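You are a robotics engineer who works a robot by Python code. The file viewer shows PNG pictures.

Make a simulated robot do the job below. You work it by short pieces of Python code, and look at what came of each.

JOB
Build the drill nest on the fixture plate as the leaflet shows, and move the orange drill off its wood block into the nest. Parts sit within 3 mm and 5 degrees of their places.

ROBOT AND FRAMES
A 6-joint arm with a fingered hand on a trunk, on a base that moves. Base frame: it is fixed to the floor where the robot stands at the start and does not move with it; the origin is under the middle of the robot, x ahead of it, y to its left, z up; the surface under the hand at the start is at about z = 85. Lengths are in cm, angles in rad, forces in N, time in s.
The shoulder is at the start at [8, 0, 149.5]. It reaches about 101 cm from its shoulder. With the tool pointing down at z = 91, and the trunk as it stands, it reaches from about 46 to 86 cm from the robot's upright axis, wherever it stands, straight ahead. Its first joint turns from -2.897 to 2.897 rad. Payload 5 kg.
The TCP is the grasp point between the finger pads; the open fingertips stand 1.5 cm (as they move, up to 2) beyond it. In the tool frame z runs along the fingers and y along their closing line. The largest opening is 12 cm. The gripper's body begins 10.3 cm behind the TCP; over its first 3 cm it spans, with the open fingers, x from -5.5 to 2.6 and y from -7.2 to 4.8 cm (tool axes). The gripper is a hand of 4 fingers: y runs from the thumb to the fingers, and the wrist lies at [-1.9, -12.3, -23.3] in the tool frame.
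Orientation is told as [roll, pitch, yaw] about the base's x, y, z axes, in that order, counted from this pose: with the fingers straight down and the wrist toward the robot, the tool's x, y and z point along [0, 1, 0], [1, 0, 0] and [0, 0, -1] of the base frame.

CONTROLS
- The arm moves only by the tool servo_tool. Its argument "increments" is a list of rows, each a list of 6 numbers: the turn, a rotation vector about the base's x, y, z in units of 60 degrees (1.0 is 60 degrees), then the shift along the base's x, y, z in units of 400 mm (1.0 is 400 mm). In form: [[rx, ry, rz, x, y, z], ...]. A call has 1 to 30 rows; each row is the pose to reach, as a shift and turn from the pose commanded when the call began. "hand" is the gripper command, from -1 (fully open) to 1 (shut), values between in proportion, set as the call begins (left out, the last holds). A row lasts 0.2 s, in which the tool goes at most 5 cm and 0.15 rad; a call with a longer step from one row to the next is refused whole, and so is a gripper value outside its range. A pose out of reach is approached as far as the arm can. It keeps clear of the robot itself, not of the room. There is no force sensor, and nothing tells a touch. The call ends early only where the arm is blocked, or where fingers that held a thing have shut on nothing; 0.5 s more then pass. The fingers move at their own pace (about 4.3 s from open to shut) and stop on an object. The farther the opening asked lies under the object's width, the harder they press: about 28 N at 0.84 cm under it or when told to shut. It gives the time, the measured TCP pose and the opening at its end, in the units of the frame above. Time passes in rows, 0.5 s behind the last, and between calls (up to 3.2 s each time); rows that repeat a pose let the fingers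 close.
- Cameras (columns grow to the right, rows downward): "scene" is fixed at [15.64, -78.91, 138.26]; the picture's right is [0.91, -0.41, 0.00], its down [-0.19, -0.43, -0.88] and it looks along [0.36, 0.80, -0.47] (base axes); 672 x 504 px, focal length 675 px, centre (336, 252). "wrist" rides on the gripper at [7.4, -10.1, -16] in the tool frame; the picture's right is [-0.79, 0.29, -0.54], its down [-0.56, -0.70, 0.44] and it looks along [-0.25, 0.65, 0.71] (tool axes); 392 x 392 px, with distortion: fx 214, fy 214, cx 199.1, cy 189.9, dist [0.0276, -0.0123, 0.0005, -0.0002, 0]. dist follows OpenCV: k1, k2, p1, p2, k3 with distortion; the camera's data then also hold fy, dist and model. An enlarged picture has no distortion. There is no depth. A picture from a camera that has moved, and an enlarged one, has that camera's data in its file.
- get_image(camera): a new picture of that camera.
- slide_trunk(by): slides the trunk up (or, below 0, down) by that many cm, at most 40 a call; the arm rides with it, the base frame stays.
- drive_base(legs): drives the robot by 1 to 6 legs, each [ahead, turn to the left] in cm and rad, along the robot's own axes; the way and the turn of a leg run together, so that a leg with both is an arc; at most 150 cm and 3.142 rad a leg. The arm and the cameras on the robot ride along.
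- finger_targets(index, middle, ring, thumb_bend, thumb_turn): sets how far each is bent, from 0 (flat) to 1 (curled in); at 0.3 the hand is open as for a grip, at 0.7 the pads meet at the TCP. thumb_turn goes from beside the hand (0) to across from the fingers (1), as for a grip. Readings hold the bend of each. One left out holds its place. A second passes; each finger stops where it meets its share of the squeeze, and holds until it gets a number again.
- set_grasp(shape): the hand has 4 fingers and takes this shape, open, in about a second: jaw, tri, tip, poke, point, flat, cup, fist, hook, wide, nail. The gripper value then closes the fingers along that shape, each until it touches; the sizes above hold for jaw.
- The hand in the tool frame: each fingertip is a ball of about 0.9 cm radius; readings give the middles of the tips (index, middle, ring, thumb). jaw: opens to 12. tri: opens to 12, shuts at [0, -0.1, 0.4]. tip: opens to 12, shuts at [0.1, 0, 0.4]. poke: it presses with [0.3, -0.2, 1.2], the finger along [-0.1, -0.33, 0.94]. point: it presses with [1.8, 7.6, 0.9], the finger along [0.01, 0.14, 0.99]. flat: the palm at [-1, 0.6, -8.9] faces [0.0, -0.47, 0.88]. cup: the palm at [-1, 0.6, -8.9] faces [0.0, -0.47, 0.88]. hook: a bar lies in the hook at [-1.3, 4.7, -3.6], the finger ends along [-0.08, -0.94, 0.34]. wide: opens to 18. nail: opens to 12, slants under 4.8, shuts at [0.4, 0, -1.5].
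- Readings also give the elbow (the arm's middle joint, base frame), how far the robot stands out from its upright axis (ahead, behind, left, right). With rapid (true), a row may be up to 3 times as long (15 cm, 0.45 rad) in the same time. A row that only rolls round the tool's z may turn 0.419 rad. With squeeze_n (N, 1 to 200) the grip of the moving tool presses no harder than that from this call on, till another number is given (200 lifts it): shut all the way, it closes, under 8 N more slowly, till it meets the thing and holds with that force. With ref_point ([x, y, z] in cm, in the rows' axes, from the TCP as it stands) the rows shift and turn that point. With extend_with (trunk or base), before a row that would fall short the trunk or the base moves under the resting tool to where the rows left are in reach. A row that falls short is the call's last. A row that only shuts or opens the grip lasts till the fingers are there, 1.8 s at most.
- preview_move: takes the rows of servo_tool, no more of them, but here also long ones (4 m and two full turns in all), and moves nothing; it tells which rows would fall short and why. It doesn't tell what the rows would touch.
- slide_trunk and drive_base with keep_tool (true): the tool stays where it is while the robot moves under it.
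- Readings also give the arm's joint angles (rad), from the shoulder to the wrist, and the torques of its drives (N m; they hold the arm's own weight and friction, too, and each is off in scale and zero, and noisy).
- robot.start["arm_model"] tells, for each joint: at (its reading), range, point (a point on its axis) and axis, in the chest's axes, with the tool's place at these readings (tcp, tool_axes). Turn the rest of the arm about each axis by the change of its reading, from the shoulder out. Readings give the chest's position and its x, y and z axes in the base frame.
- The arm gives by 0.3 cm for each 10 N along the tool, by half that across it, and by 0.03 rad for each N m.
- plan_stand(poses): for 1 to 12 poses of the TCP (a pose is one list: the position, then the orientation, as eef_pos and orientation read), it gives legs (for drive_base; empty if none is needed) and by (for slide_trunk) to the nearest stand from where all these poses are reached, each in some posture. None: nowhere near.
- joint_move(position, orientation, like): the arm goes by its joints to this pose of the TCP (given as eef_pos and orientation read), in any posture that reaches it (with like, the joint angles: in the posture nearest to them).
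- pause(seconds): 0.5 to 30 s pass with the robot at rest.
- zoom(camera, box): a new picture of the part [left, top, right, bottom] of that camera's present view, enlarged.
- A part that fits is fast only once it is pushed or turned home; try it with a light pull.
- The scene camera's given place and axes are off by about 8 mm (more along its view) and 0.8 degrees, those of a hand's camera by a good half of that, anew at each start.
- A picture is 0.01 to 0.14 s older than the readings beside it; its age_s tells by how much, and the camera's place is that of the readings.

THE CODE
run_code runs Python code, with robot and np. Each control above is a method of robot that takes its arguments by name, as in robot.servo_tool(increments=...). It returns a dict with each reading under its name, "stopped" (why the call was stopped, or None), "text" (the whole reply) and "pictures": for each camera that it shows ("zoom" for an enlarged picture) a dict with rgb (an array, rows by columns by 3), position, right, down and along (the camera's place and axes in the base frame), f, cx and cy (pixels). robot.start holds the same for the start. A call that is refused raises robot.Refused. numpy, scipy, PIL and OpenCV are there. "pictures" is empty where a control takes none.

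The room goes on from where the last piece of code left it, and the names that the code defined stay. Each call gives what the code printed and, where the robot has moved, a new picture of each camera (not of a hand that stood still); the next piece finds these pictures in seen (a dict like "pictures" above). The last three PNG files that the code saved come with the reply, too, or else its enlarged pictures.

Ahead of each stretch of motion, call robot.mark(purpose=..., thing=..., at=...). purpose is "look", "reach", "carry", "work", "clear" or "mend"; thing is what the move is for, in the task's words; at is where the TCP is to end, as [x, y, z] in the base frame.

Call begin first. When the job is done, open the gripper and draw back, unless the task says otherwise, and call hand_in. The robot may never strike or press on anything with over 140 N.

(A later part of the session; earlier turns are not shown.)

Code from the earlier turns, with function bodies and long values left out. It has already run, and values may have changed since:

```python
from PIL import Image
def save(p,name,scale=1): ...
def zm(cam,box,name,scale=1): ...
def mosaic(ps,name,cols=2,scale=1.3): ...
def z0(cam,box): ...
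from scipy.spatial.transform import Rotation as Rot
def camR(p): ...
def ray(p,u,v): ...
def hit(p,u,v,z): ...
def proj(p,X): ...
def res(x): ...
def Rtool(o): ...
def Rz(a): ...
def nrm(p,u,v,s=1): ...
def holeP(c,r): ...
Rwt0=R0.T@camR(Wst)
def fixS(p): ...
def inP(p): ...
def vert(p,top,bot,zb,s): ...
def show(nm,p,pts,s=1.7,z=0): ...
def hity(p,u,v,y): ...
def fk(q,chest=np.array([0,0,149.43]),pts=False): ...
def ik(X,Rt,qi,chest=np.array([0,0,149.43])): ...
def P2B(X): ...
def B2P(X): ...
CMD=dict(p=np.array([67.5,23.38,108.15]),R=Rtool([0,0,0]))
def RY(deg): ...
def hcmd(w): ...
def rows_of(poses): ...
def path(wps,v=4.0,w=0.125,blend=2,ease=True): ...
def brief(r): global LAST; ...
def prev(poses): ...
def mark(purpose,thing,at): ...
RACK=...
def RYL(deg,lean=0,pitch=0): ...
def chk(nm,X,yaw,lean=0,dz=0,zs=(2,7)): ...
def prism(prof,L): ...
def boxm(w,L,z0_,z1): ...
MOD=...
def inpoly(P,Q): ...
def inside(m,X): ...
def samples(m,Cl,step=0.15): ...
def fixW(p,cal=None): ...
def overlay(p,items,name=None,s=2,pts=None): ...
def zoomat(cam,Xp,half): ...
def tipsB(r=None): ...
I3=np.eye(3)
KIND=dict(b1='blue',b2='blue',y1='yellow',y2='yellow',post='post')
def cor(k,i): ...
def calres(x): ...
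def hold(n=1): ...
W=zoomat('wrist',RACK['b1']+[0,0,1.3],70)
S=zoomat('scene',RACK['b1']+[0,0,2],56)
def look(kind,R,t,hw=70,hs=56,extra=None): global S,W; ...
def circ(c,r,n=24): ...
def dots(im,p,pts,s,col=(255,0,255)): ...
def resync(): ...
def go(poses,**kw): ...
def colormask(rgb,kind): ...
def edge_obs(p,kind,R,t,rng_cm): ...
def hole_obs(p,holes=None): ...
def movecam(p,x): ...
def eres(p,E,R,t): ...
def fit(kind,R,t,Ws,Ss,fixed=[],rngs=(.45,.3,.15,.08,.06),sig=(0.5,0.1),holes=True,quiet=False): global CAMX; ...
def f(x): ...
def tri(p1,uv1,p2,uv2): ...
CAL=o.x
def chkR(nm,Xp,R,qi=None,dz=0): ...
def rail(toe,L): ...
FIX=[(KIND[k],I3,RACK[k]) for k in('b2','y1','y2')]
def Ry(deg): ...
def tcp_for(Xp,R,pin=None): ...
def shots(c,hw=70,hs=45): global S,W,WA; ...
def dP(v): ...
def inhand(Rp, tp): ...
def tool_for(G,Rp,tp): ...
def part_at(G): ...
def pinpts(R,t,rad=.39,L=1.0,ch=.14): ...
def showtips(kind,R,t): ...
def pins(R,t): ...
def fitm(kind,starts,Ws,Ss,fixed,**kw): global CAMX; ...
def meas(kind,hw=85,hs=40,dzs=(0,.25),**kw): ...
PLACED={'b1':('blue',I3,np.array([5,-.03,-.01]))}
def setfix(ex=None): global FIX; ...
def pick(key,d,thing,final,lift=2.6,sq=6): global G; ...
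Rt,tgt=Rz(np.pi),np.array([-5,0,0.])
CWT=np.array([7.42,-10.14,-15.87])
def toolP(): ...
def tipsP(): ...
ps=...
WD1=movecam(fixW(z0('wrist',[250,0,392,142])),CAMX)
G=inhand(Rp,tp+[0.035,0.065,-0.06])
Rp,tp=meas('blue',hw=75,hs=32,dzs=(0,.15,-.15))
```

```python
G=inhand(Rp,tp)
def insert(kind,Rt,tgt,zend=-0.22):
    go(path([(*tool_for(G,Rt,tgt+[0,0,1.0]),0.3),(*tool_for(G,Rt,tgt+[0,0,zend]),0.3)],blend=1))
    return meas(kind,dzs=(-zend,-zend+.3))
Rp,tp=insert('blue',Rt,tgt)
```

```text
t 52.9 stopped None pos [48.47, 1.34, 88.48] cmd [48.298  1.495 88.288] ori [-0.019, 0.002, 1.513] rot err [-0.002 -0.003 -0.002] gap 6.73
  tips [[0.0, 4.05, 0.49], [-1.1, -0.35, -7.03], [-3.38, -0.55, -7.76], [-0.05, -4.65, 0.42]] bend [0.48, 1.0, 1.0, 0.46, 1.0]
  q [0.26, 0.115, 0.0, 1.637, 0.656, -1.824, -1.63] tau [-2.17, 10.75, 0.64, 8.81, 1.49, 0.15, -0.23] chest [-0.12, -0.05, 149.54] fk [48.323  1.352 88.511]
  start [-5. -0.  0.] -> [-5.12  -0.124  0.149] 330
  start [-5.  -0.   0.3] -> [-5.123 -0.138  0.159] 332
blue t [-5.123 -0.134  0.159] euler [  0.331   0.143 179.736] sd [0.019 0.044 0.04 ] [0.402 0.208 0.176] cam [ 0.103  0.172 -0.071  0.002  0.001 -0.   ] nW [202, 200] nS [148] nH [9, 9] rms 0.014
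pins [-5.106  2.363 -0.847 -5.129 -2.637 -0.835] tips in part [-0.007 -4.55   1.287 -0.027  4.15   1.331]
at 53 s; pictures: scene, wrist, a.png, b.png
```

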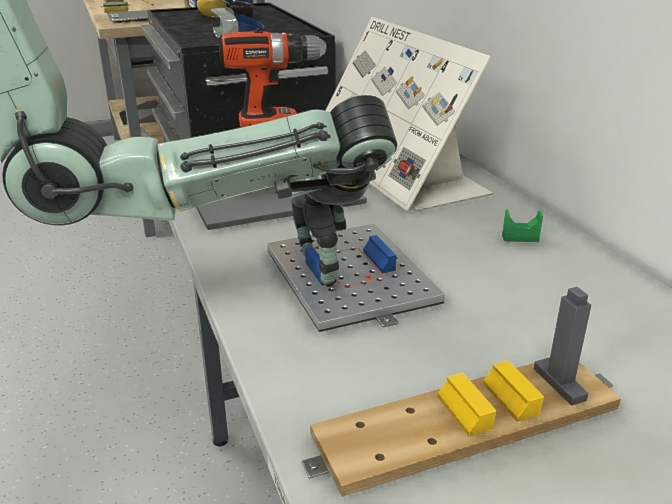

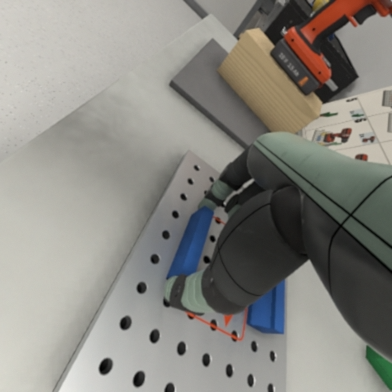

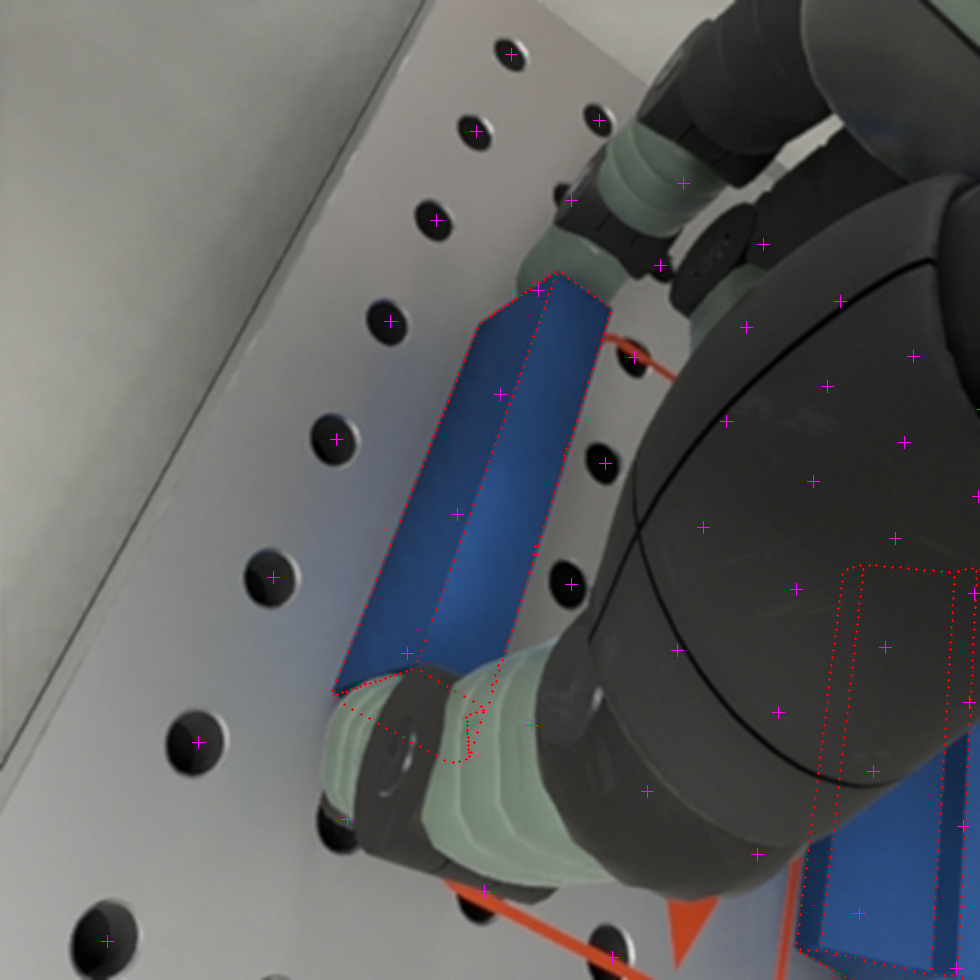

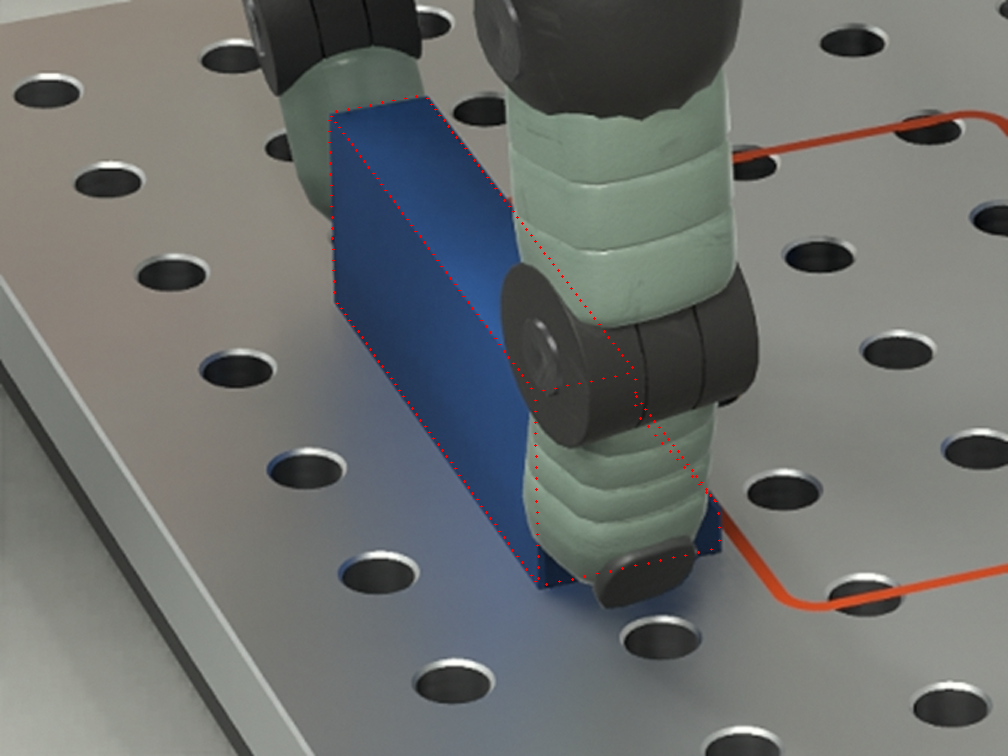

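```python
mark('clear','second blue rail',CMD['p']+[0,0,3])
go(hold(1),hand=hcmd(8.6))
PLACED['b2']=('blue',Rz(np.pi),np.array([-5.02,0,0.])); setfix('y1')
Rg=RYL(90,-10,-0.6); Xg=RACK['y1']+[-0.2,0.15,1.35]
mark('reach','first yellow stop',tcp_for(Xg,Rg))
ps=path([(CMD['p']+[0,0,2.8],CMD['R'],1.3),(tcp_for(Xg+[-0.1,1,3.2],Rg),Rg,4.2),(tcp_for(Xg+[0,0,2.0],Rg),Rg,.8)],blend=2); prev(ps); go(ps)
def hoverlook(key):
    shots(Xg+[0,0,1],hs=50)
    Rp,tp=fit(KIND[key],I3,RACK[key],[W,WA],[S],FIX,sig=(.03,.005),rngs=(.35,.25,.15,.1,.06))
    print('tips in part frame',(tipsP()[[0,3]]-tp)@Rp); showtips(KIND[key],Rp,tp)
hoverlook('y1')
def checkplate(name='c.png',box=[295,225,415,315]):
    p=z0('scene',box); overlay(inP(p),list(PLACED.values()),name,2); return p
checkplate();
```

```text
t 54.3 stopped None pos [48.35, 1.46, 88.31] cmd [48.298  1.495 88.288] ori [-0.019, 0.002, 1.513] rot err [-0.002 -0.003 -0.002] gap 8.73
  tips [[0.05, 5.16, 0.55], [-1.1, -0.47, -5.74], [-3.28, -0.73, -6.68], [-0.03, -5.36, 0.36]] bend [0.41, 0.94, 0.96, 0.41, 0.99]
  q [0.26, 0.115, 0.0, 1.634, 0.656, -1.82, -1.635] tau [-0.69, 12.7, 0.77, 10.26, 1.62, -0.07, -0.26] chest [-0.07, -0.02, 149.53] fk [48.387  1.352 88.397]
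15 every row is in reach
fingertips at the last pose, as now bent (base frame): [[52.1, -27.7, 90.0], [51.8, -33.5, 96.2], [53.8, -33.9, 97.6], [51.6, -38.3, 90.0]]
t 57.7 stopped None pos [51.72, -32.93, 90.35] cmd [ 51.739 -32.747  90.38 ] ori [-0.175, -0.014, 1.525] rot err [ 0.004 -0.001  0.001] gap 8.73
  tips [[0.05, 5.16, 0.55], [-1.09, -0.37, -5.66], [-3.34, -1.0, -6.57], [-0.03, -5.36, 0.36]] bend [0.41, 0.93, 0.95, 0.41, 0.99]
  q [0.836, 0.642, 0.0, 0.869, 0.586, -1.868, -2.346] tau [-0.17, 23.96, 0.38, 9.27, 1.37, -0.56, -0.27] chest [-0.06, -0.02, 149.53] fk [ 51.648 -32.856  90.243]
yellow t [  0.014 -33.919  -0.09 ] euler [0.309 0.149 0.149] sd [0.013 0.019 0.019] [0.132 0.164 0.09 ] cam [ 0.049  0.341  0.011 -0.005  0.001 -0.002] nW [376, 322] nS [279] nH [0, 1] rms 0.019
tips in part frame [[-0.121  5.484  3.267]
 [-0.072 -5.037  3.399]]
at 58 s; pictures: scene, wrist, a.png, b.png, c.png
```

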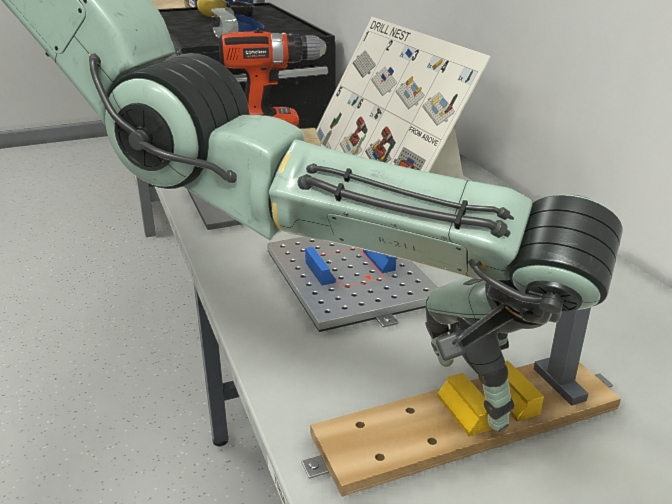

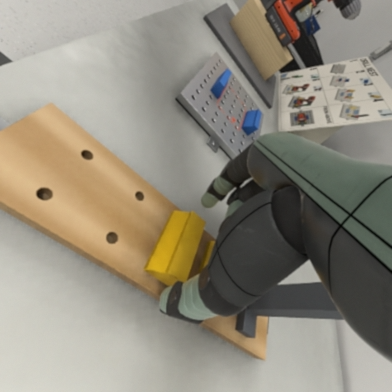

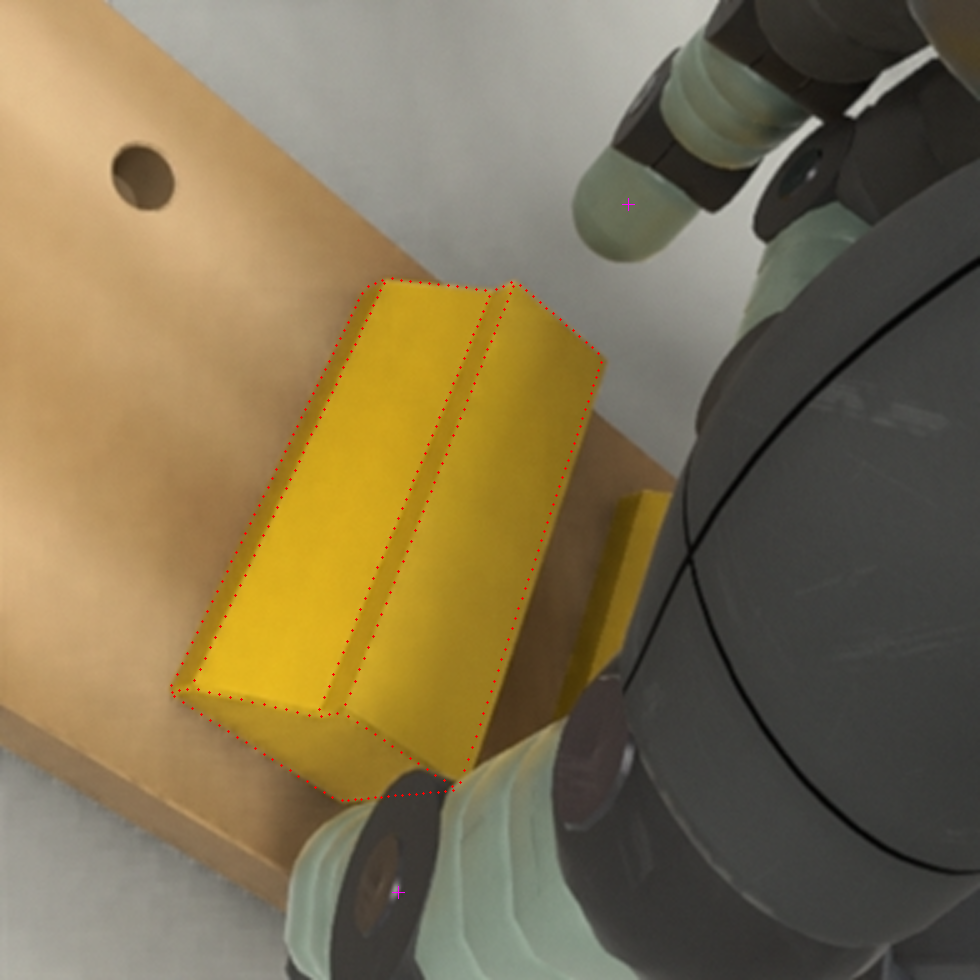

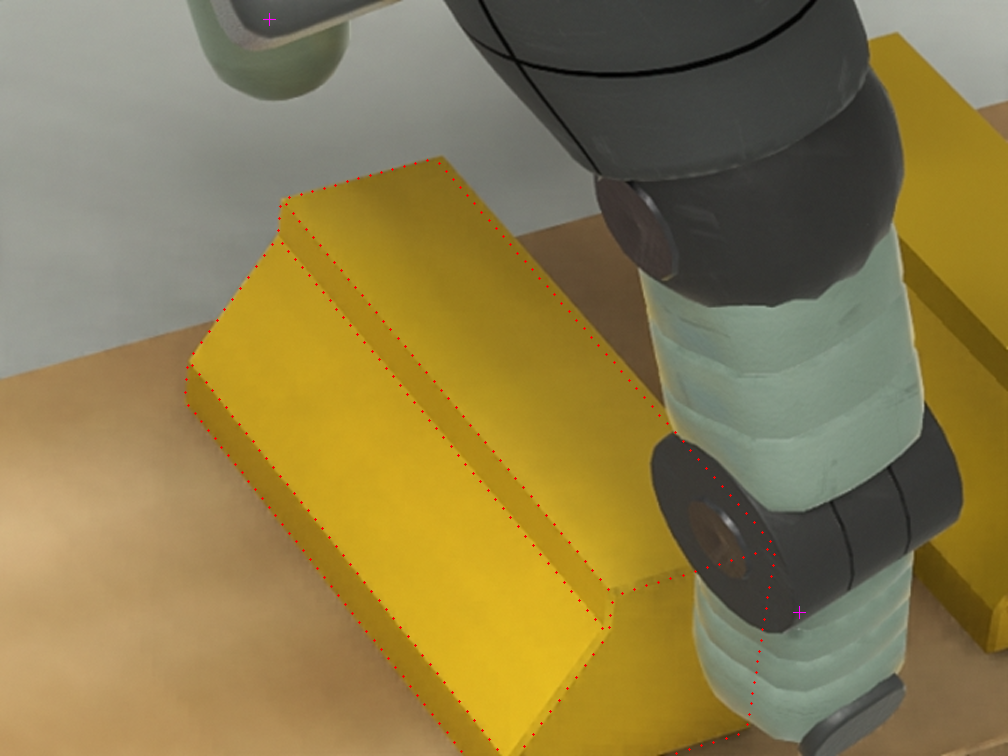

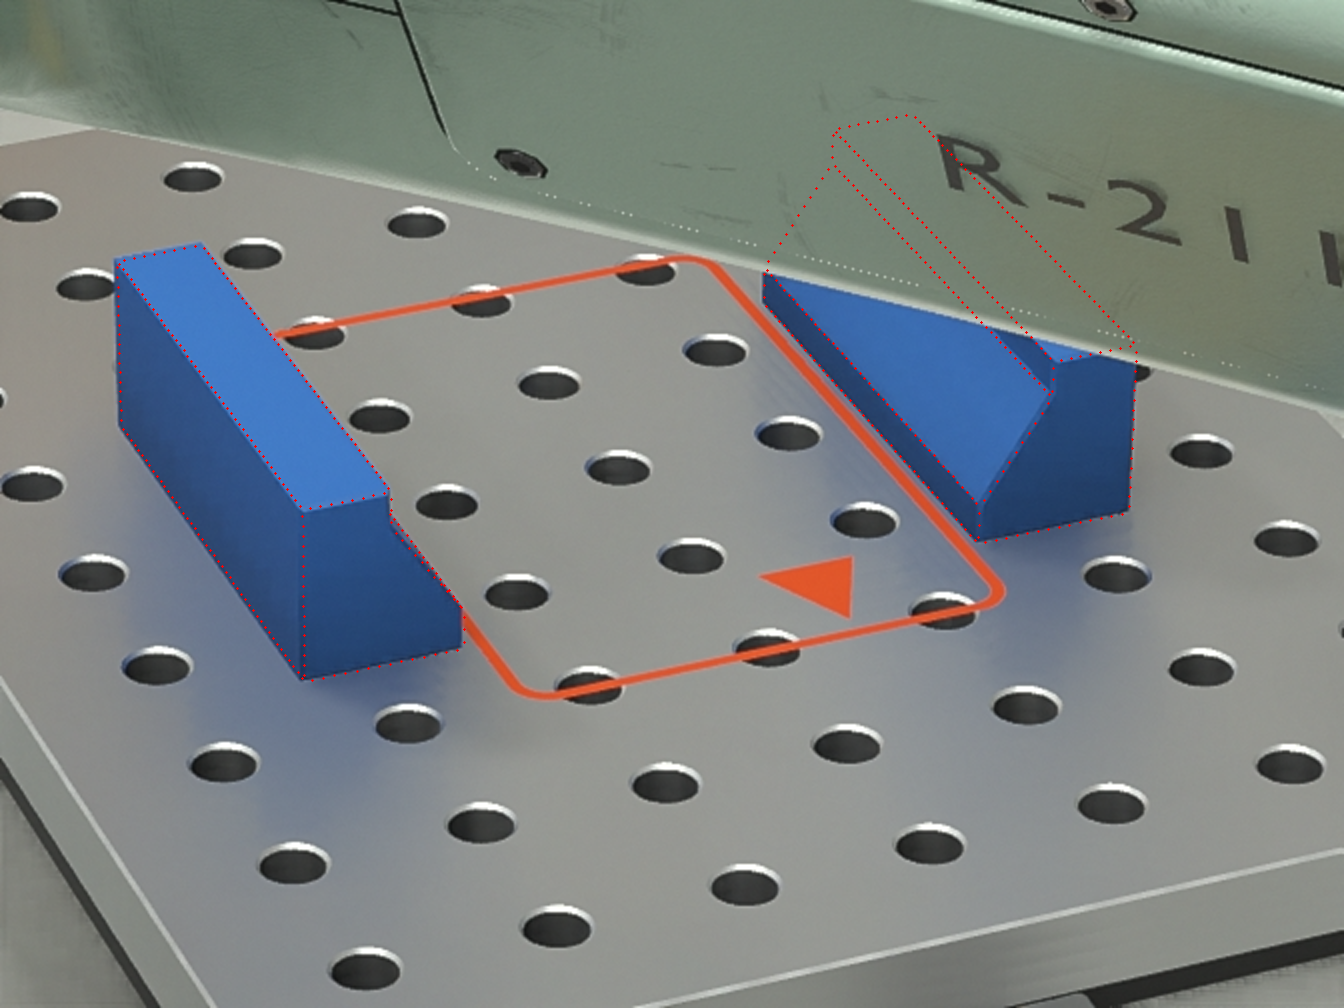

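```python
WD2=movecam(fixW(z0('wrist',[215,0,375,160])),CAMX)
Rt,tgt=Rz(-np.pi/2),np.array([0,-7.5,0.])
pick('y1',[-.1,-.03,-2.0],'first yellow stop',(Rt,tgt))
Sx=zoomat('scene',RACK['y1'],45); hl=circ(RACK['y1']+[0,2.5,0.05],.53)+circ(RACK['y1']+[0,-2.5,0.05],.53)
Image.fromarray(dots(overlay(inP(Sx),[],None,1.5),inP(Sx),hl,1.5)).save('c.png')
```

```text
t 58.8 stopped None pos [51.7, -33.06, 88.24] cmd [ 51.638 -32.772  88.38 ] ori [-0.175, -0.013, 1.525] rot err [ 0.003 -0.001  0.001] gap 8.73
  tips [[0.05, 5.16, 0.55], [-1.09, -0.37, -5.66], [-3.34, -1.0, -6.57], [-0.03, -5.36, 0.36]] bend [0.41, 0.93, 0.95, 0.41, 0.99]
  q [0.838, 0.663, 0.0, 0.771, 0.574, -1.805, -2.391] tau [-0.95, 23.04, 0.52, 9.75, 1.41, -0.74, -0.16] chest [-0.07, -0.03, 149.53] fk [ 51.603 -32.986  88.257]
t 60.1 stopped None pos [51.7, -33.03, 88.22] cmd [ 51.638 -32.772  88.38 ] ori [-0.175, -0.013, 1.525] rot err [ 0.003 -0.001  0.001] gap 6.3
  tips [[0.0, 3.94, 0.51], [-1.12, -0.33, -6.1], [-3.28, -0.8, -7.03], [0.01, -4.39, 0.33]] bend [0.49, 0.96, 0.98, 0.48, 1.0]
  q [0.838, 0.661, 0.0, 0.775, 0.574, -1.806, -2.389] tau [-0.17, 24.62, 0.78, 9.46, 1.39, -0.58, -0.25] chest [-0.06, -0.04, 149.53] fk [ 51.578 -32.968  88.26 ]
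yellow t [ -0.049 -34.142  -0.038] euler [ 0.439 -0.59  -0.05 ] sd [0.029 0.049 0.046] [0.251 0.236 0.154] cam [ 0.243  0.323 -0.096 -0.     0.006  0.   ] nW [338, 260] nS [260] nH [0, 0] rms 0.017
tips in part frame [ 0.02   4.373  1.208  0.032 -3.959  1.177]
t 61.6 stopped None pos [51.56, -33.12, 90.99] cmd [ 51.638 -32.772  90.98 ] ori [-0.175, -0.013, 1.525] rot err [ 0.003 -0.001  0.001] gap 6.3
  tips [[0.0, 3.94, 0.51], [-1.07, -0.18, -6.85], [-3.25, -0.49, -7.85], [-0.01, -4.37, 0.36]] bend [0.49, 1.0, 1.0, 0.48, 1.0]
  q [0.84, 0.637, 0.0, 0.901, 0.59, -1.89, -2.334] tau [-0.32, 24.03, 0.76, 9.93, 1.6, -0.69, -0.2] chest [-0.04, -0.05, 149.53] fk [ 51.524 -33.052  91.005]
  start [ -0.049 -34.142   2.562] -> [ -0.374 -34.351   2.912] 580
  start [ -0.049 -34.142   2.362] -> [ -0.372 -34.348   2.909] 579
yellow t [ -0.392 -34.383   2.943] euler [ 0.204 -1.159 -0.844] sd [0.035 0.055 0.053] [0.197 0.228 0.121] cam [ 0.061  0.263  0.147 -0.004  0.006 -0.001] nW [315, 286] nS [302] nH [0, 0] rms 0.016
pins [ -0.433 -36.902   1.994  -0.359 -31.904   1.892] tips in part [ 0.051  4.436  1.118  0.171 -3.874  1.02 ]
at 62 s; pictures: scene, wrist, a.png, b.png, c.png
```

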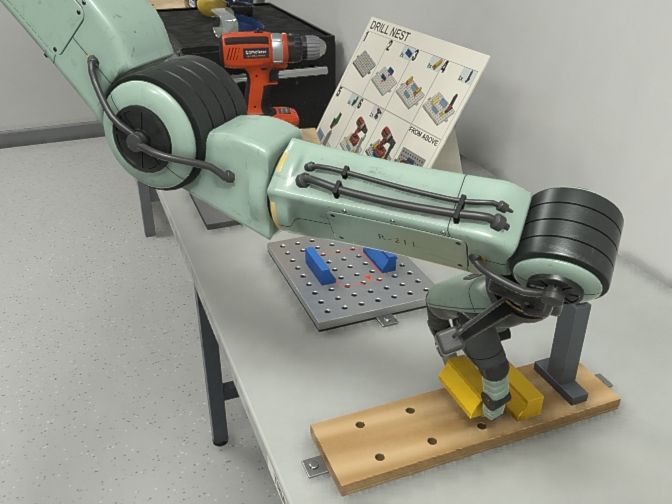

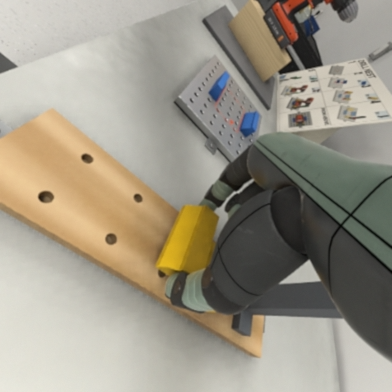

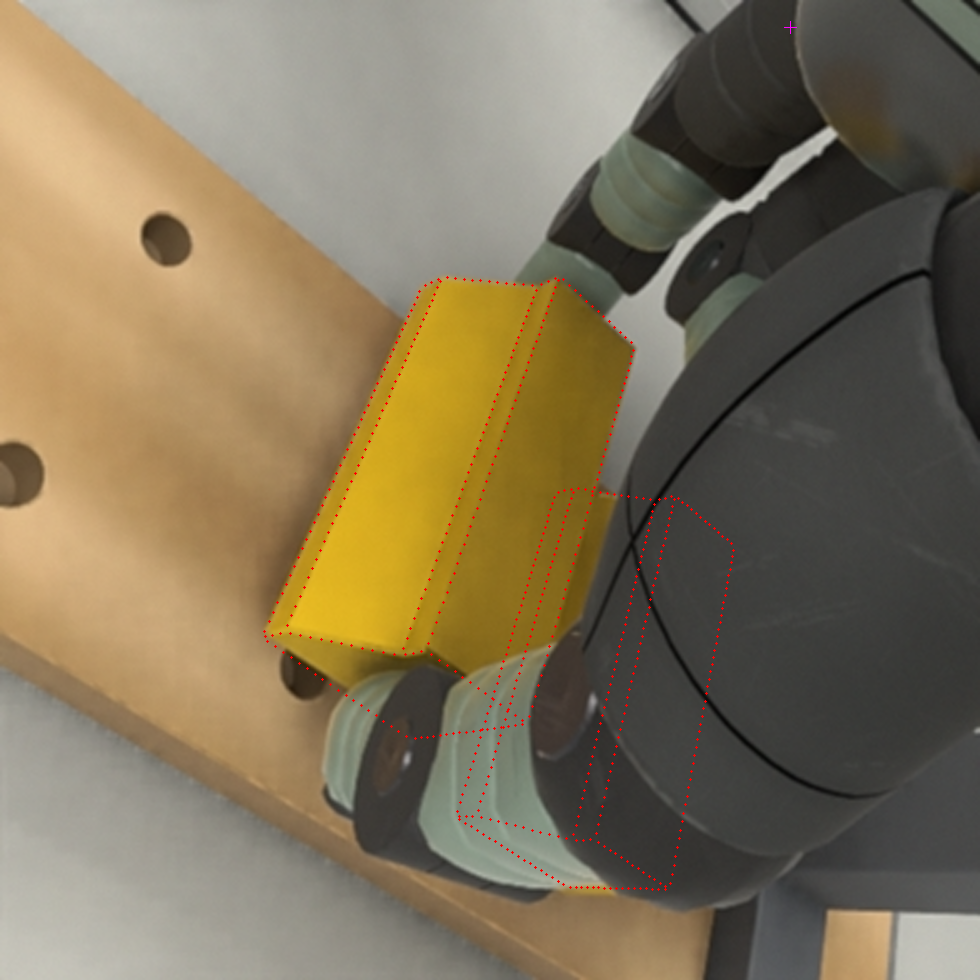

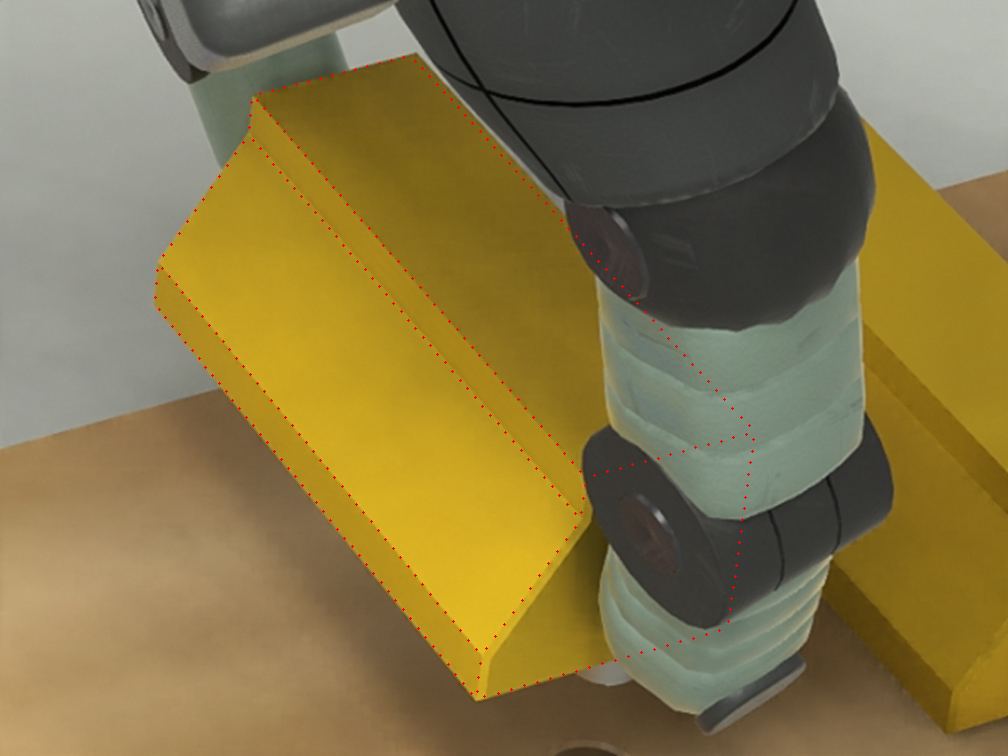

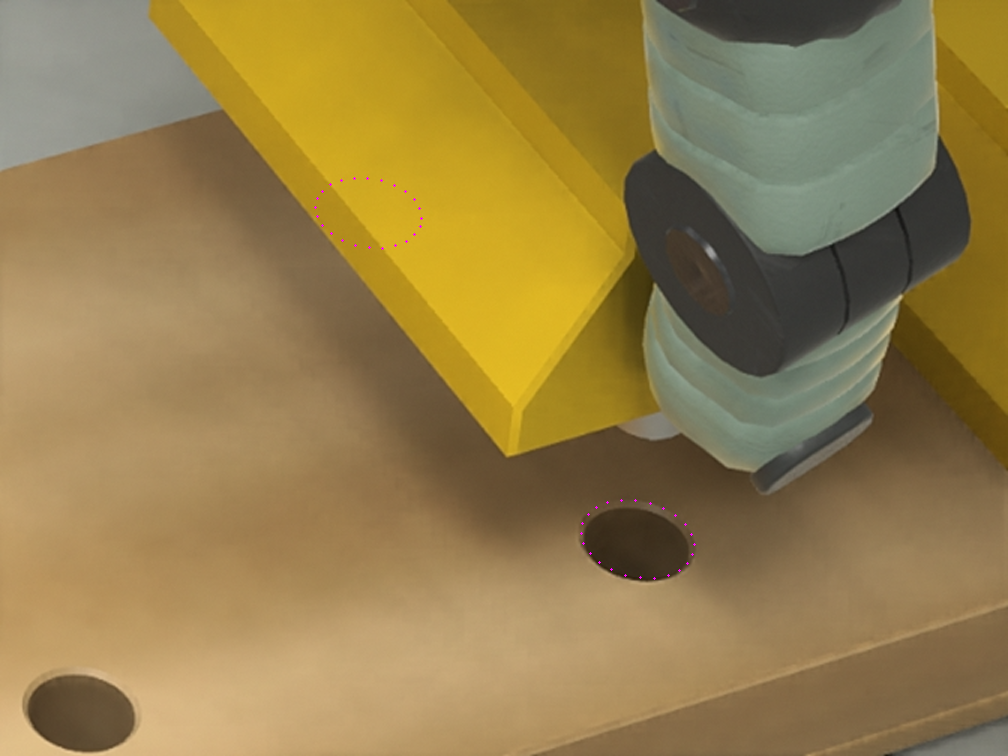

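```python
INRACK=['y2']; setfix()
G=inhand(Rot.from_euler('yxz',[0.2,-.8,-.5],degrees=True).as_matrix(),np.array([-0.15,-34.05,2.62]))
ps=path([(*tool_for(G,Rz(np.radians(-15)),np.array([-.2,-28,2.8])),2.2),(*tool_for(G,Rz(np.radians(-86)),tgt+[0,-1.8,2.1]),2.2),(*tool_for(G,Rt,tgt+[0,0,1.5]),1)],w=.118,blend=2.5); prev(ps)
go(ps)
Rp,tp=meas('yellow',dzs=(0,.25,-.25))
```

```text
18 every row is in reach
fingertips at the last pose, as now bent (base frame): [[57.4, -6.8, 89.5], [53.1, -6.4, 96.9], [52.7, -8.4, 98.1], [49.2, -6.4, 89.4]]
t 65.6 stopped None pos [53.36, -6.53, 89.79] cmd [53.449 -6.344 89.863] ori [-0.177, -0.027, -0.04] rot err [ 0.001 -0.003 -0.002] gap 6.3
  tips [[0.0, 3.94, 0.51], [-1.07, -0.18, -6.85], [-3.25, -0.49, -7.85], [-0.01, -4.37, 0.36]] bend [0.49, 1.0, 1.0, 0.48, 1.0]
  q [0.119, -0.122, 0.0, 1.927, -0.103, -1.117, -0.126] tau [-0.61, 9.25, 0.83, 11.91, 0.39, 1.31, -0.28] chest [-0.06, -0.01, 149.53] fk [53.465 -6.661 89.874]
  start [-0.  -7.5  1.5] -> [ 0.085 -7.649  1.471] 409
  start [-0.   -7.5   1.75] -> [ 0.085 -7.649  1.471] 411
  start [-0.   -7.5   1.25] -> [ 0.086 -7.648  1.471] 410
yellow t [ 0.086 -7.649  1.471] euler [ -0.302   0.807 -89.83 ] sd [0.007 0.009 0.007] [0.193 0.144 0.101] cam [ 0.153 -0.042  0.17   0.007 -0.002 -0.001] nW [317, 262] nS [216] nH [6, 16] rms 0.016
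pins [-2.4   -7.661  0.436  2.6   -7.647  0.506] tips in part [-0.018  4.309  1.221  0.039 -4.002  1.266]
at 66 s; pictures: scene, wrist, a.png, b.png
```

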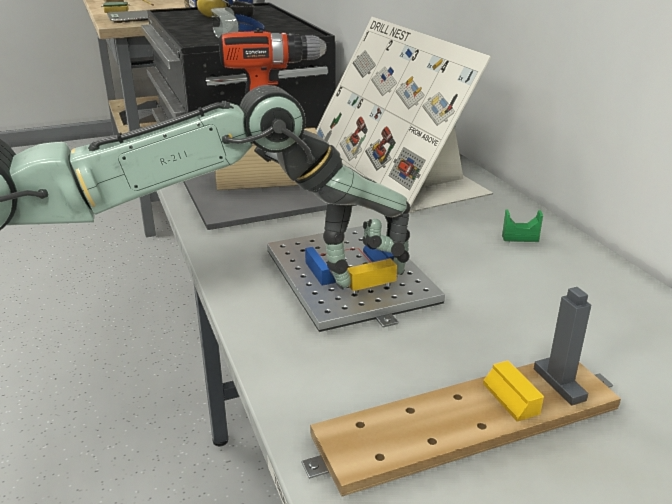

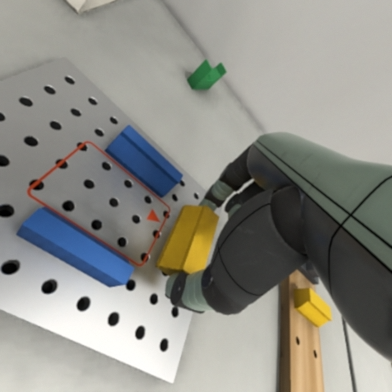

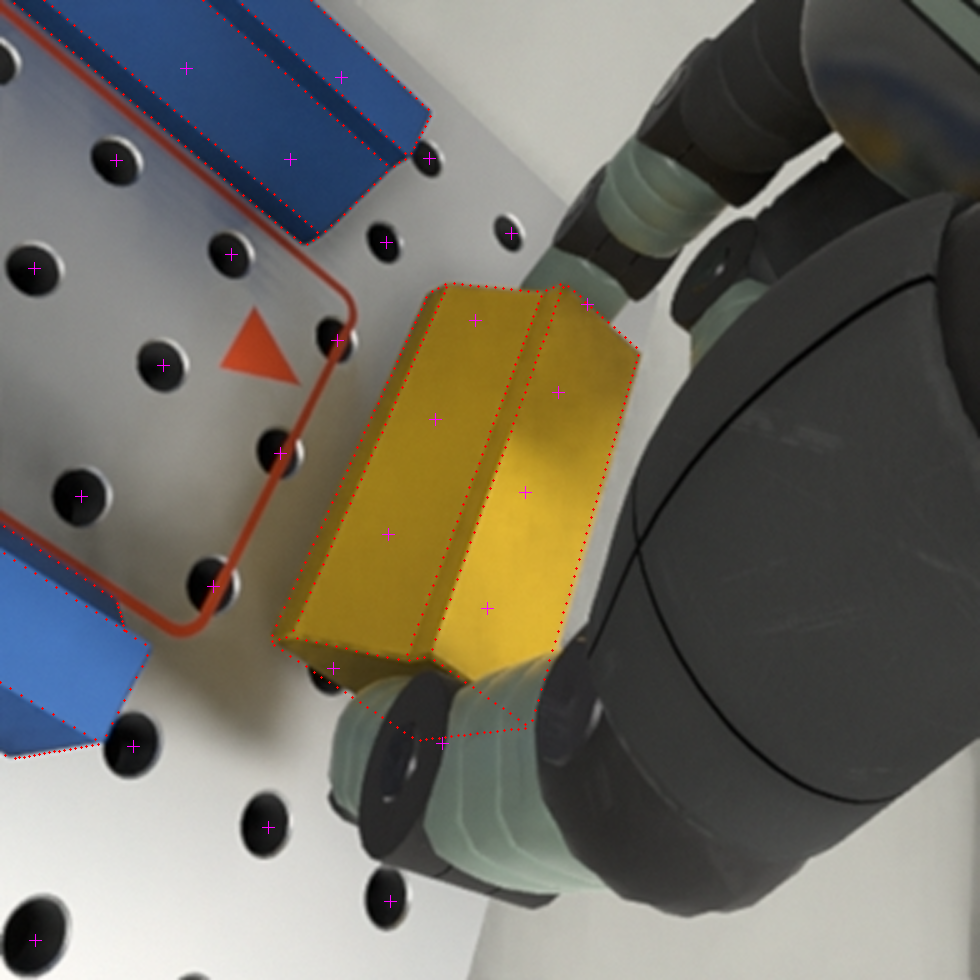

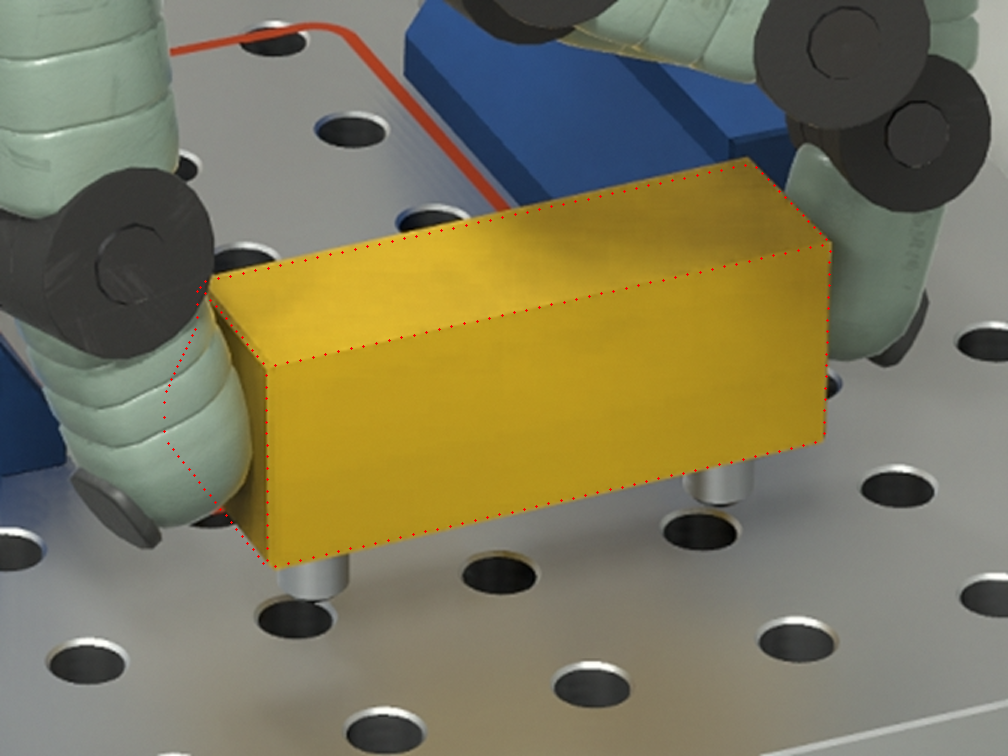

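```python
WG1=movecam(fixW(z0('wrist',[172,42,240,110])),CAMX)
G=inhand(Rp,tp)
def insert(kind,Rt,tgt,zend=-0.2):
    go(path([(*tool_for(G,Rt,tgt+[0,0,1.15]),0.25),(*tool_for(G,Rt,tgt+[0,0,zend]),0.3)],blend=1))
    return meas(kind,dzs=(-zend,-zend+.3))
Rp,tp=insert('yellow',Rt,tgt)
```

```text
t 67.2 stopped None pos [53.43, -6.37, 88.38] cmd [53.395 -6.202 88.192] ori [-0.171, -0.008, -0.038] rot err [0.002 0.002 0.003] gap 6.3
  tips [[0.0, 3.94, 0.51], [-1.07, -0.18, -6.85], [-3.25, -0.49, -7.85], [-0.02, -4.4, 0.37]] bend [0.5, 1.0, 1.0, 0.48, 1.0]
  q [0.115, -0.117, 0.0, 1.885, -0.101, -1.1, -0.119] tau [-0.31, 8.53, 0.67, 11.8, 0.34, 1.51, -0.22] chest [-0.08, -0.01, 149.53] fk [53.385 -6.371 88.353]
  start [ 0.  -7.5 -0. ] -> [ 0.014 -7.463  0.026] 397
  start [ 0.  -7.5  0.3] -> [ 0.015 -7.464  0.026] 395
yellow t [ 0.016 -7.463  0.025] euler [ -0.79    0.073 -89.939] sd [0.007 0.01  0.007] [0.198 0.139 0.101] cam [ 0.114 -0.114  0.035  0.005 -0.001  0.001] nW [316, 265] nS [209] nH [5, 14] rms 0.016
pins [-2.482 -7.48  -0.978  2.518 -7.474 -0.971] tips in part [-0.034  4.345  1.193  0.05  -3.995  1.251]
at 67 s; pictures: scene, wrist, a.png, b.png
```

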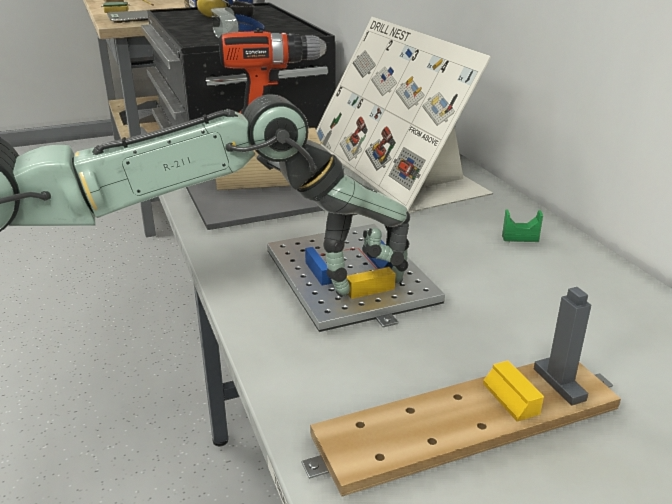

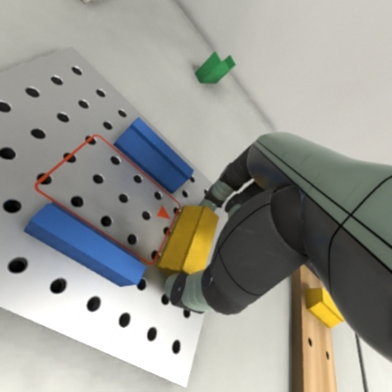

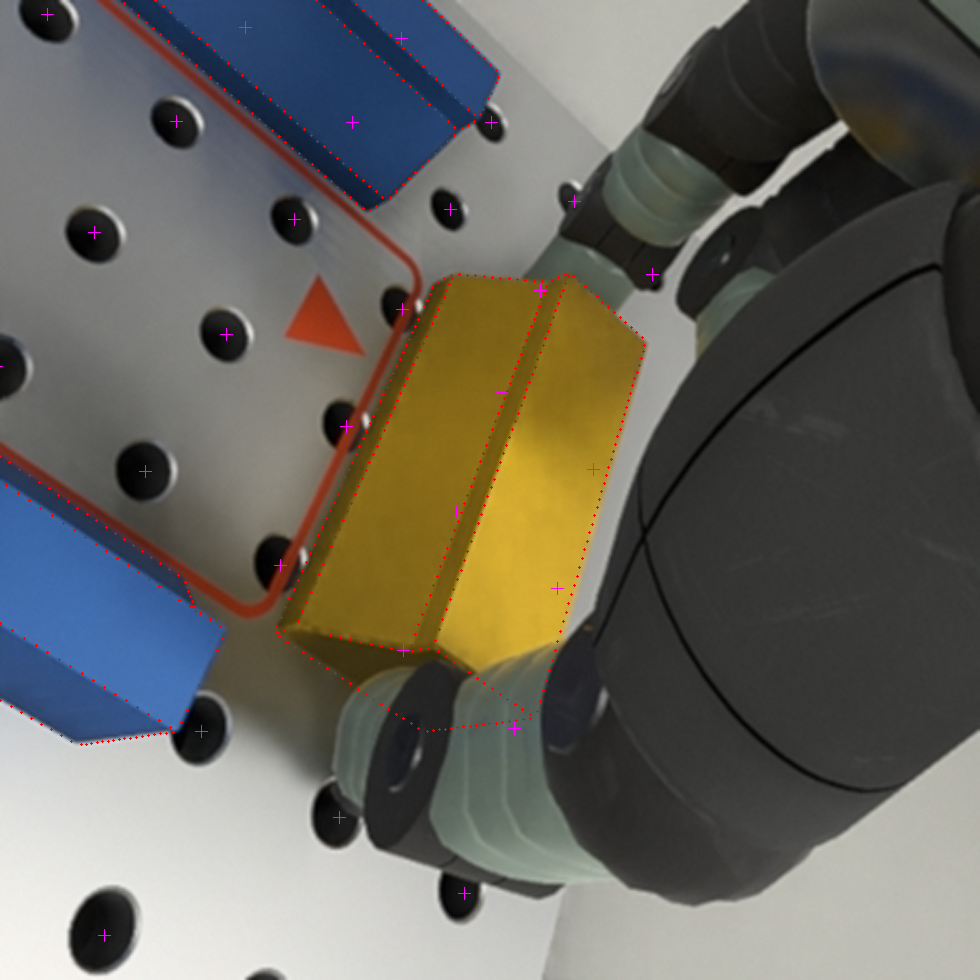

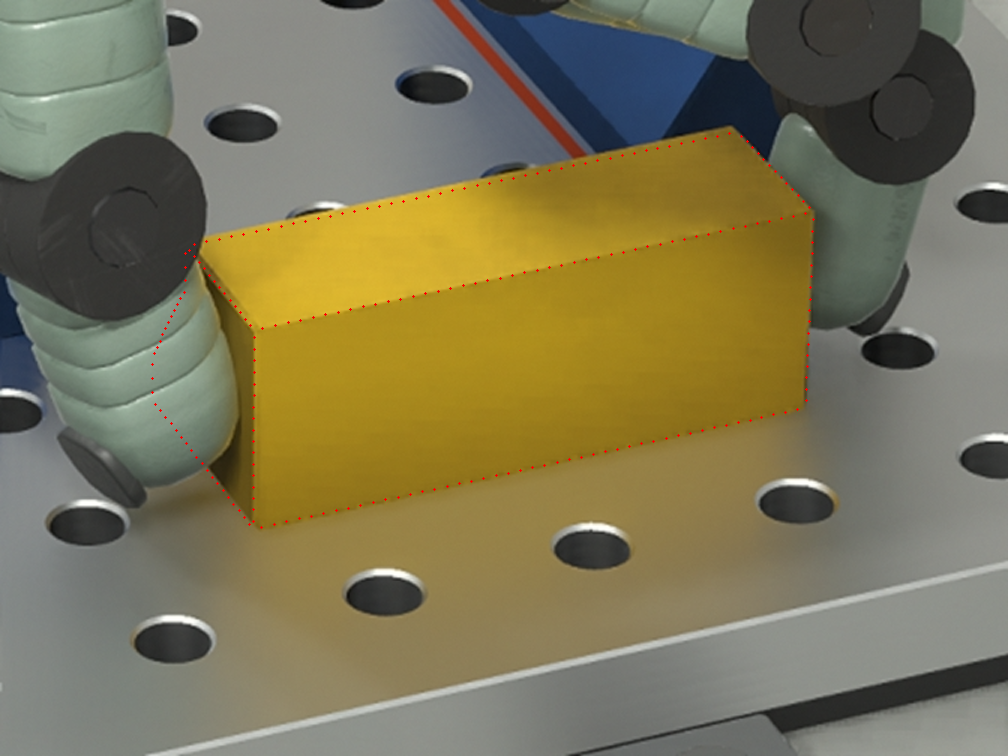

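```python
mark('clear','first yellow stop',CMD['p']+[0,0,3])
go(hold(1),hand=hcmd(8.4))
PLACED['y1']=('yellow',Rz(-np.pi/2),np.array([0.01,-7.47,0.])); setfix('y2')
Rg=RYL(-90,0,-0.8); Xg=RACK['y2']+[-0.15,0.1,1.4]
mark('reach','second yellow stop',tcp_for(Xg,Rg))
ps=path([(CMD['p']+[0,0,3.2],CMD['R'],1.3),(tcp_for(Xg+[-1.3,9,3.2],Rg),Rg,4),(tcp_for(Xg+[-0.1,.8,3.2],Rg),Rg,3),(tcp_for(Xg+[0,0,2.0],Rg),Rg,.8)],w=.135,blend=2); prev(ps); go(ps)
hoverlook('y2')
```

```text
t 68.9 stopped None pos [53.44, -6.38, 88.36] cmd [53.395 -6.202 88.192] ori [-0.171, -0.01, -0.038] rot err [0.002 0.    0.003] gap 8.45
  tips [[-0.01, 5.1, 0.5], [-1.11, -0.46, -5.66], [-3.29, -0.99, -6.59], [0.0, -5.29, 0.38]] bend [0.42, 0.93, 0.95, 0.41, 0.99]
  q [0.115, -0.117, 0.0, 1.885, -0.099, -1.098, -0.12] tau [-0.61, 8.29, 0.72, 11.8, 0.3, 1.28, -0.25] chest [-0.07, -0.01, 149.53] fk [53.436 -6.329 88.376]
21 every row is in reach
fingertips at the last pose, as now bent (base frame): [[57.6, -38.4, 90.0], [56.8, -32.7, 96.1], [54.6, -32.1, 97.1], [58.1, -28.0, 90.0]]
t 73.5 stopped None pos [57.92, -33.28, 90.41] cmd [ 57.843 -33.063  90.434] ori [-0.001, -0.012, -1.62] rot err [ 0.002  0.001 -0.   ] gap 8.46
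  tips [[-0.01, 5.1, 0.5], [-1.11, -0.46, -5.66], [-3.28, -0.86, -6.52], [0.0, -5.29, 0.38]] bend [0.42, 0.93, 0.95, 0.41, 0.99]
  q [0.4, 0.375, 0.0, 1.325, -0.616, -1.463, 1.213] tau [-0.43, 19.05, 0.5, 11.28, -0.93, 0.59, -0.2] chest [-0.05, -0.03, 149.53] fk [ 57.892 -33.204  90.471]
yellow t [  6.031 -33.907  -0.115] euler [0.636 0.154 0.104] sd [0.016 0.019 0.02 ] [0.144 0.182 0.128] cam [-0.241  0.115 -0.043 -0.003 -0.007  0.003] nW [246, 244] nS [271] nH [0, 0] rms 0.017
tips in part frame [[-0.204 -5.053  3.369]
 [-0.226  5.338  3.325]]
at 74 s; pictures: scene, wrist, a.png, b.png
```

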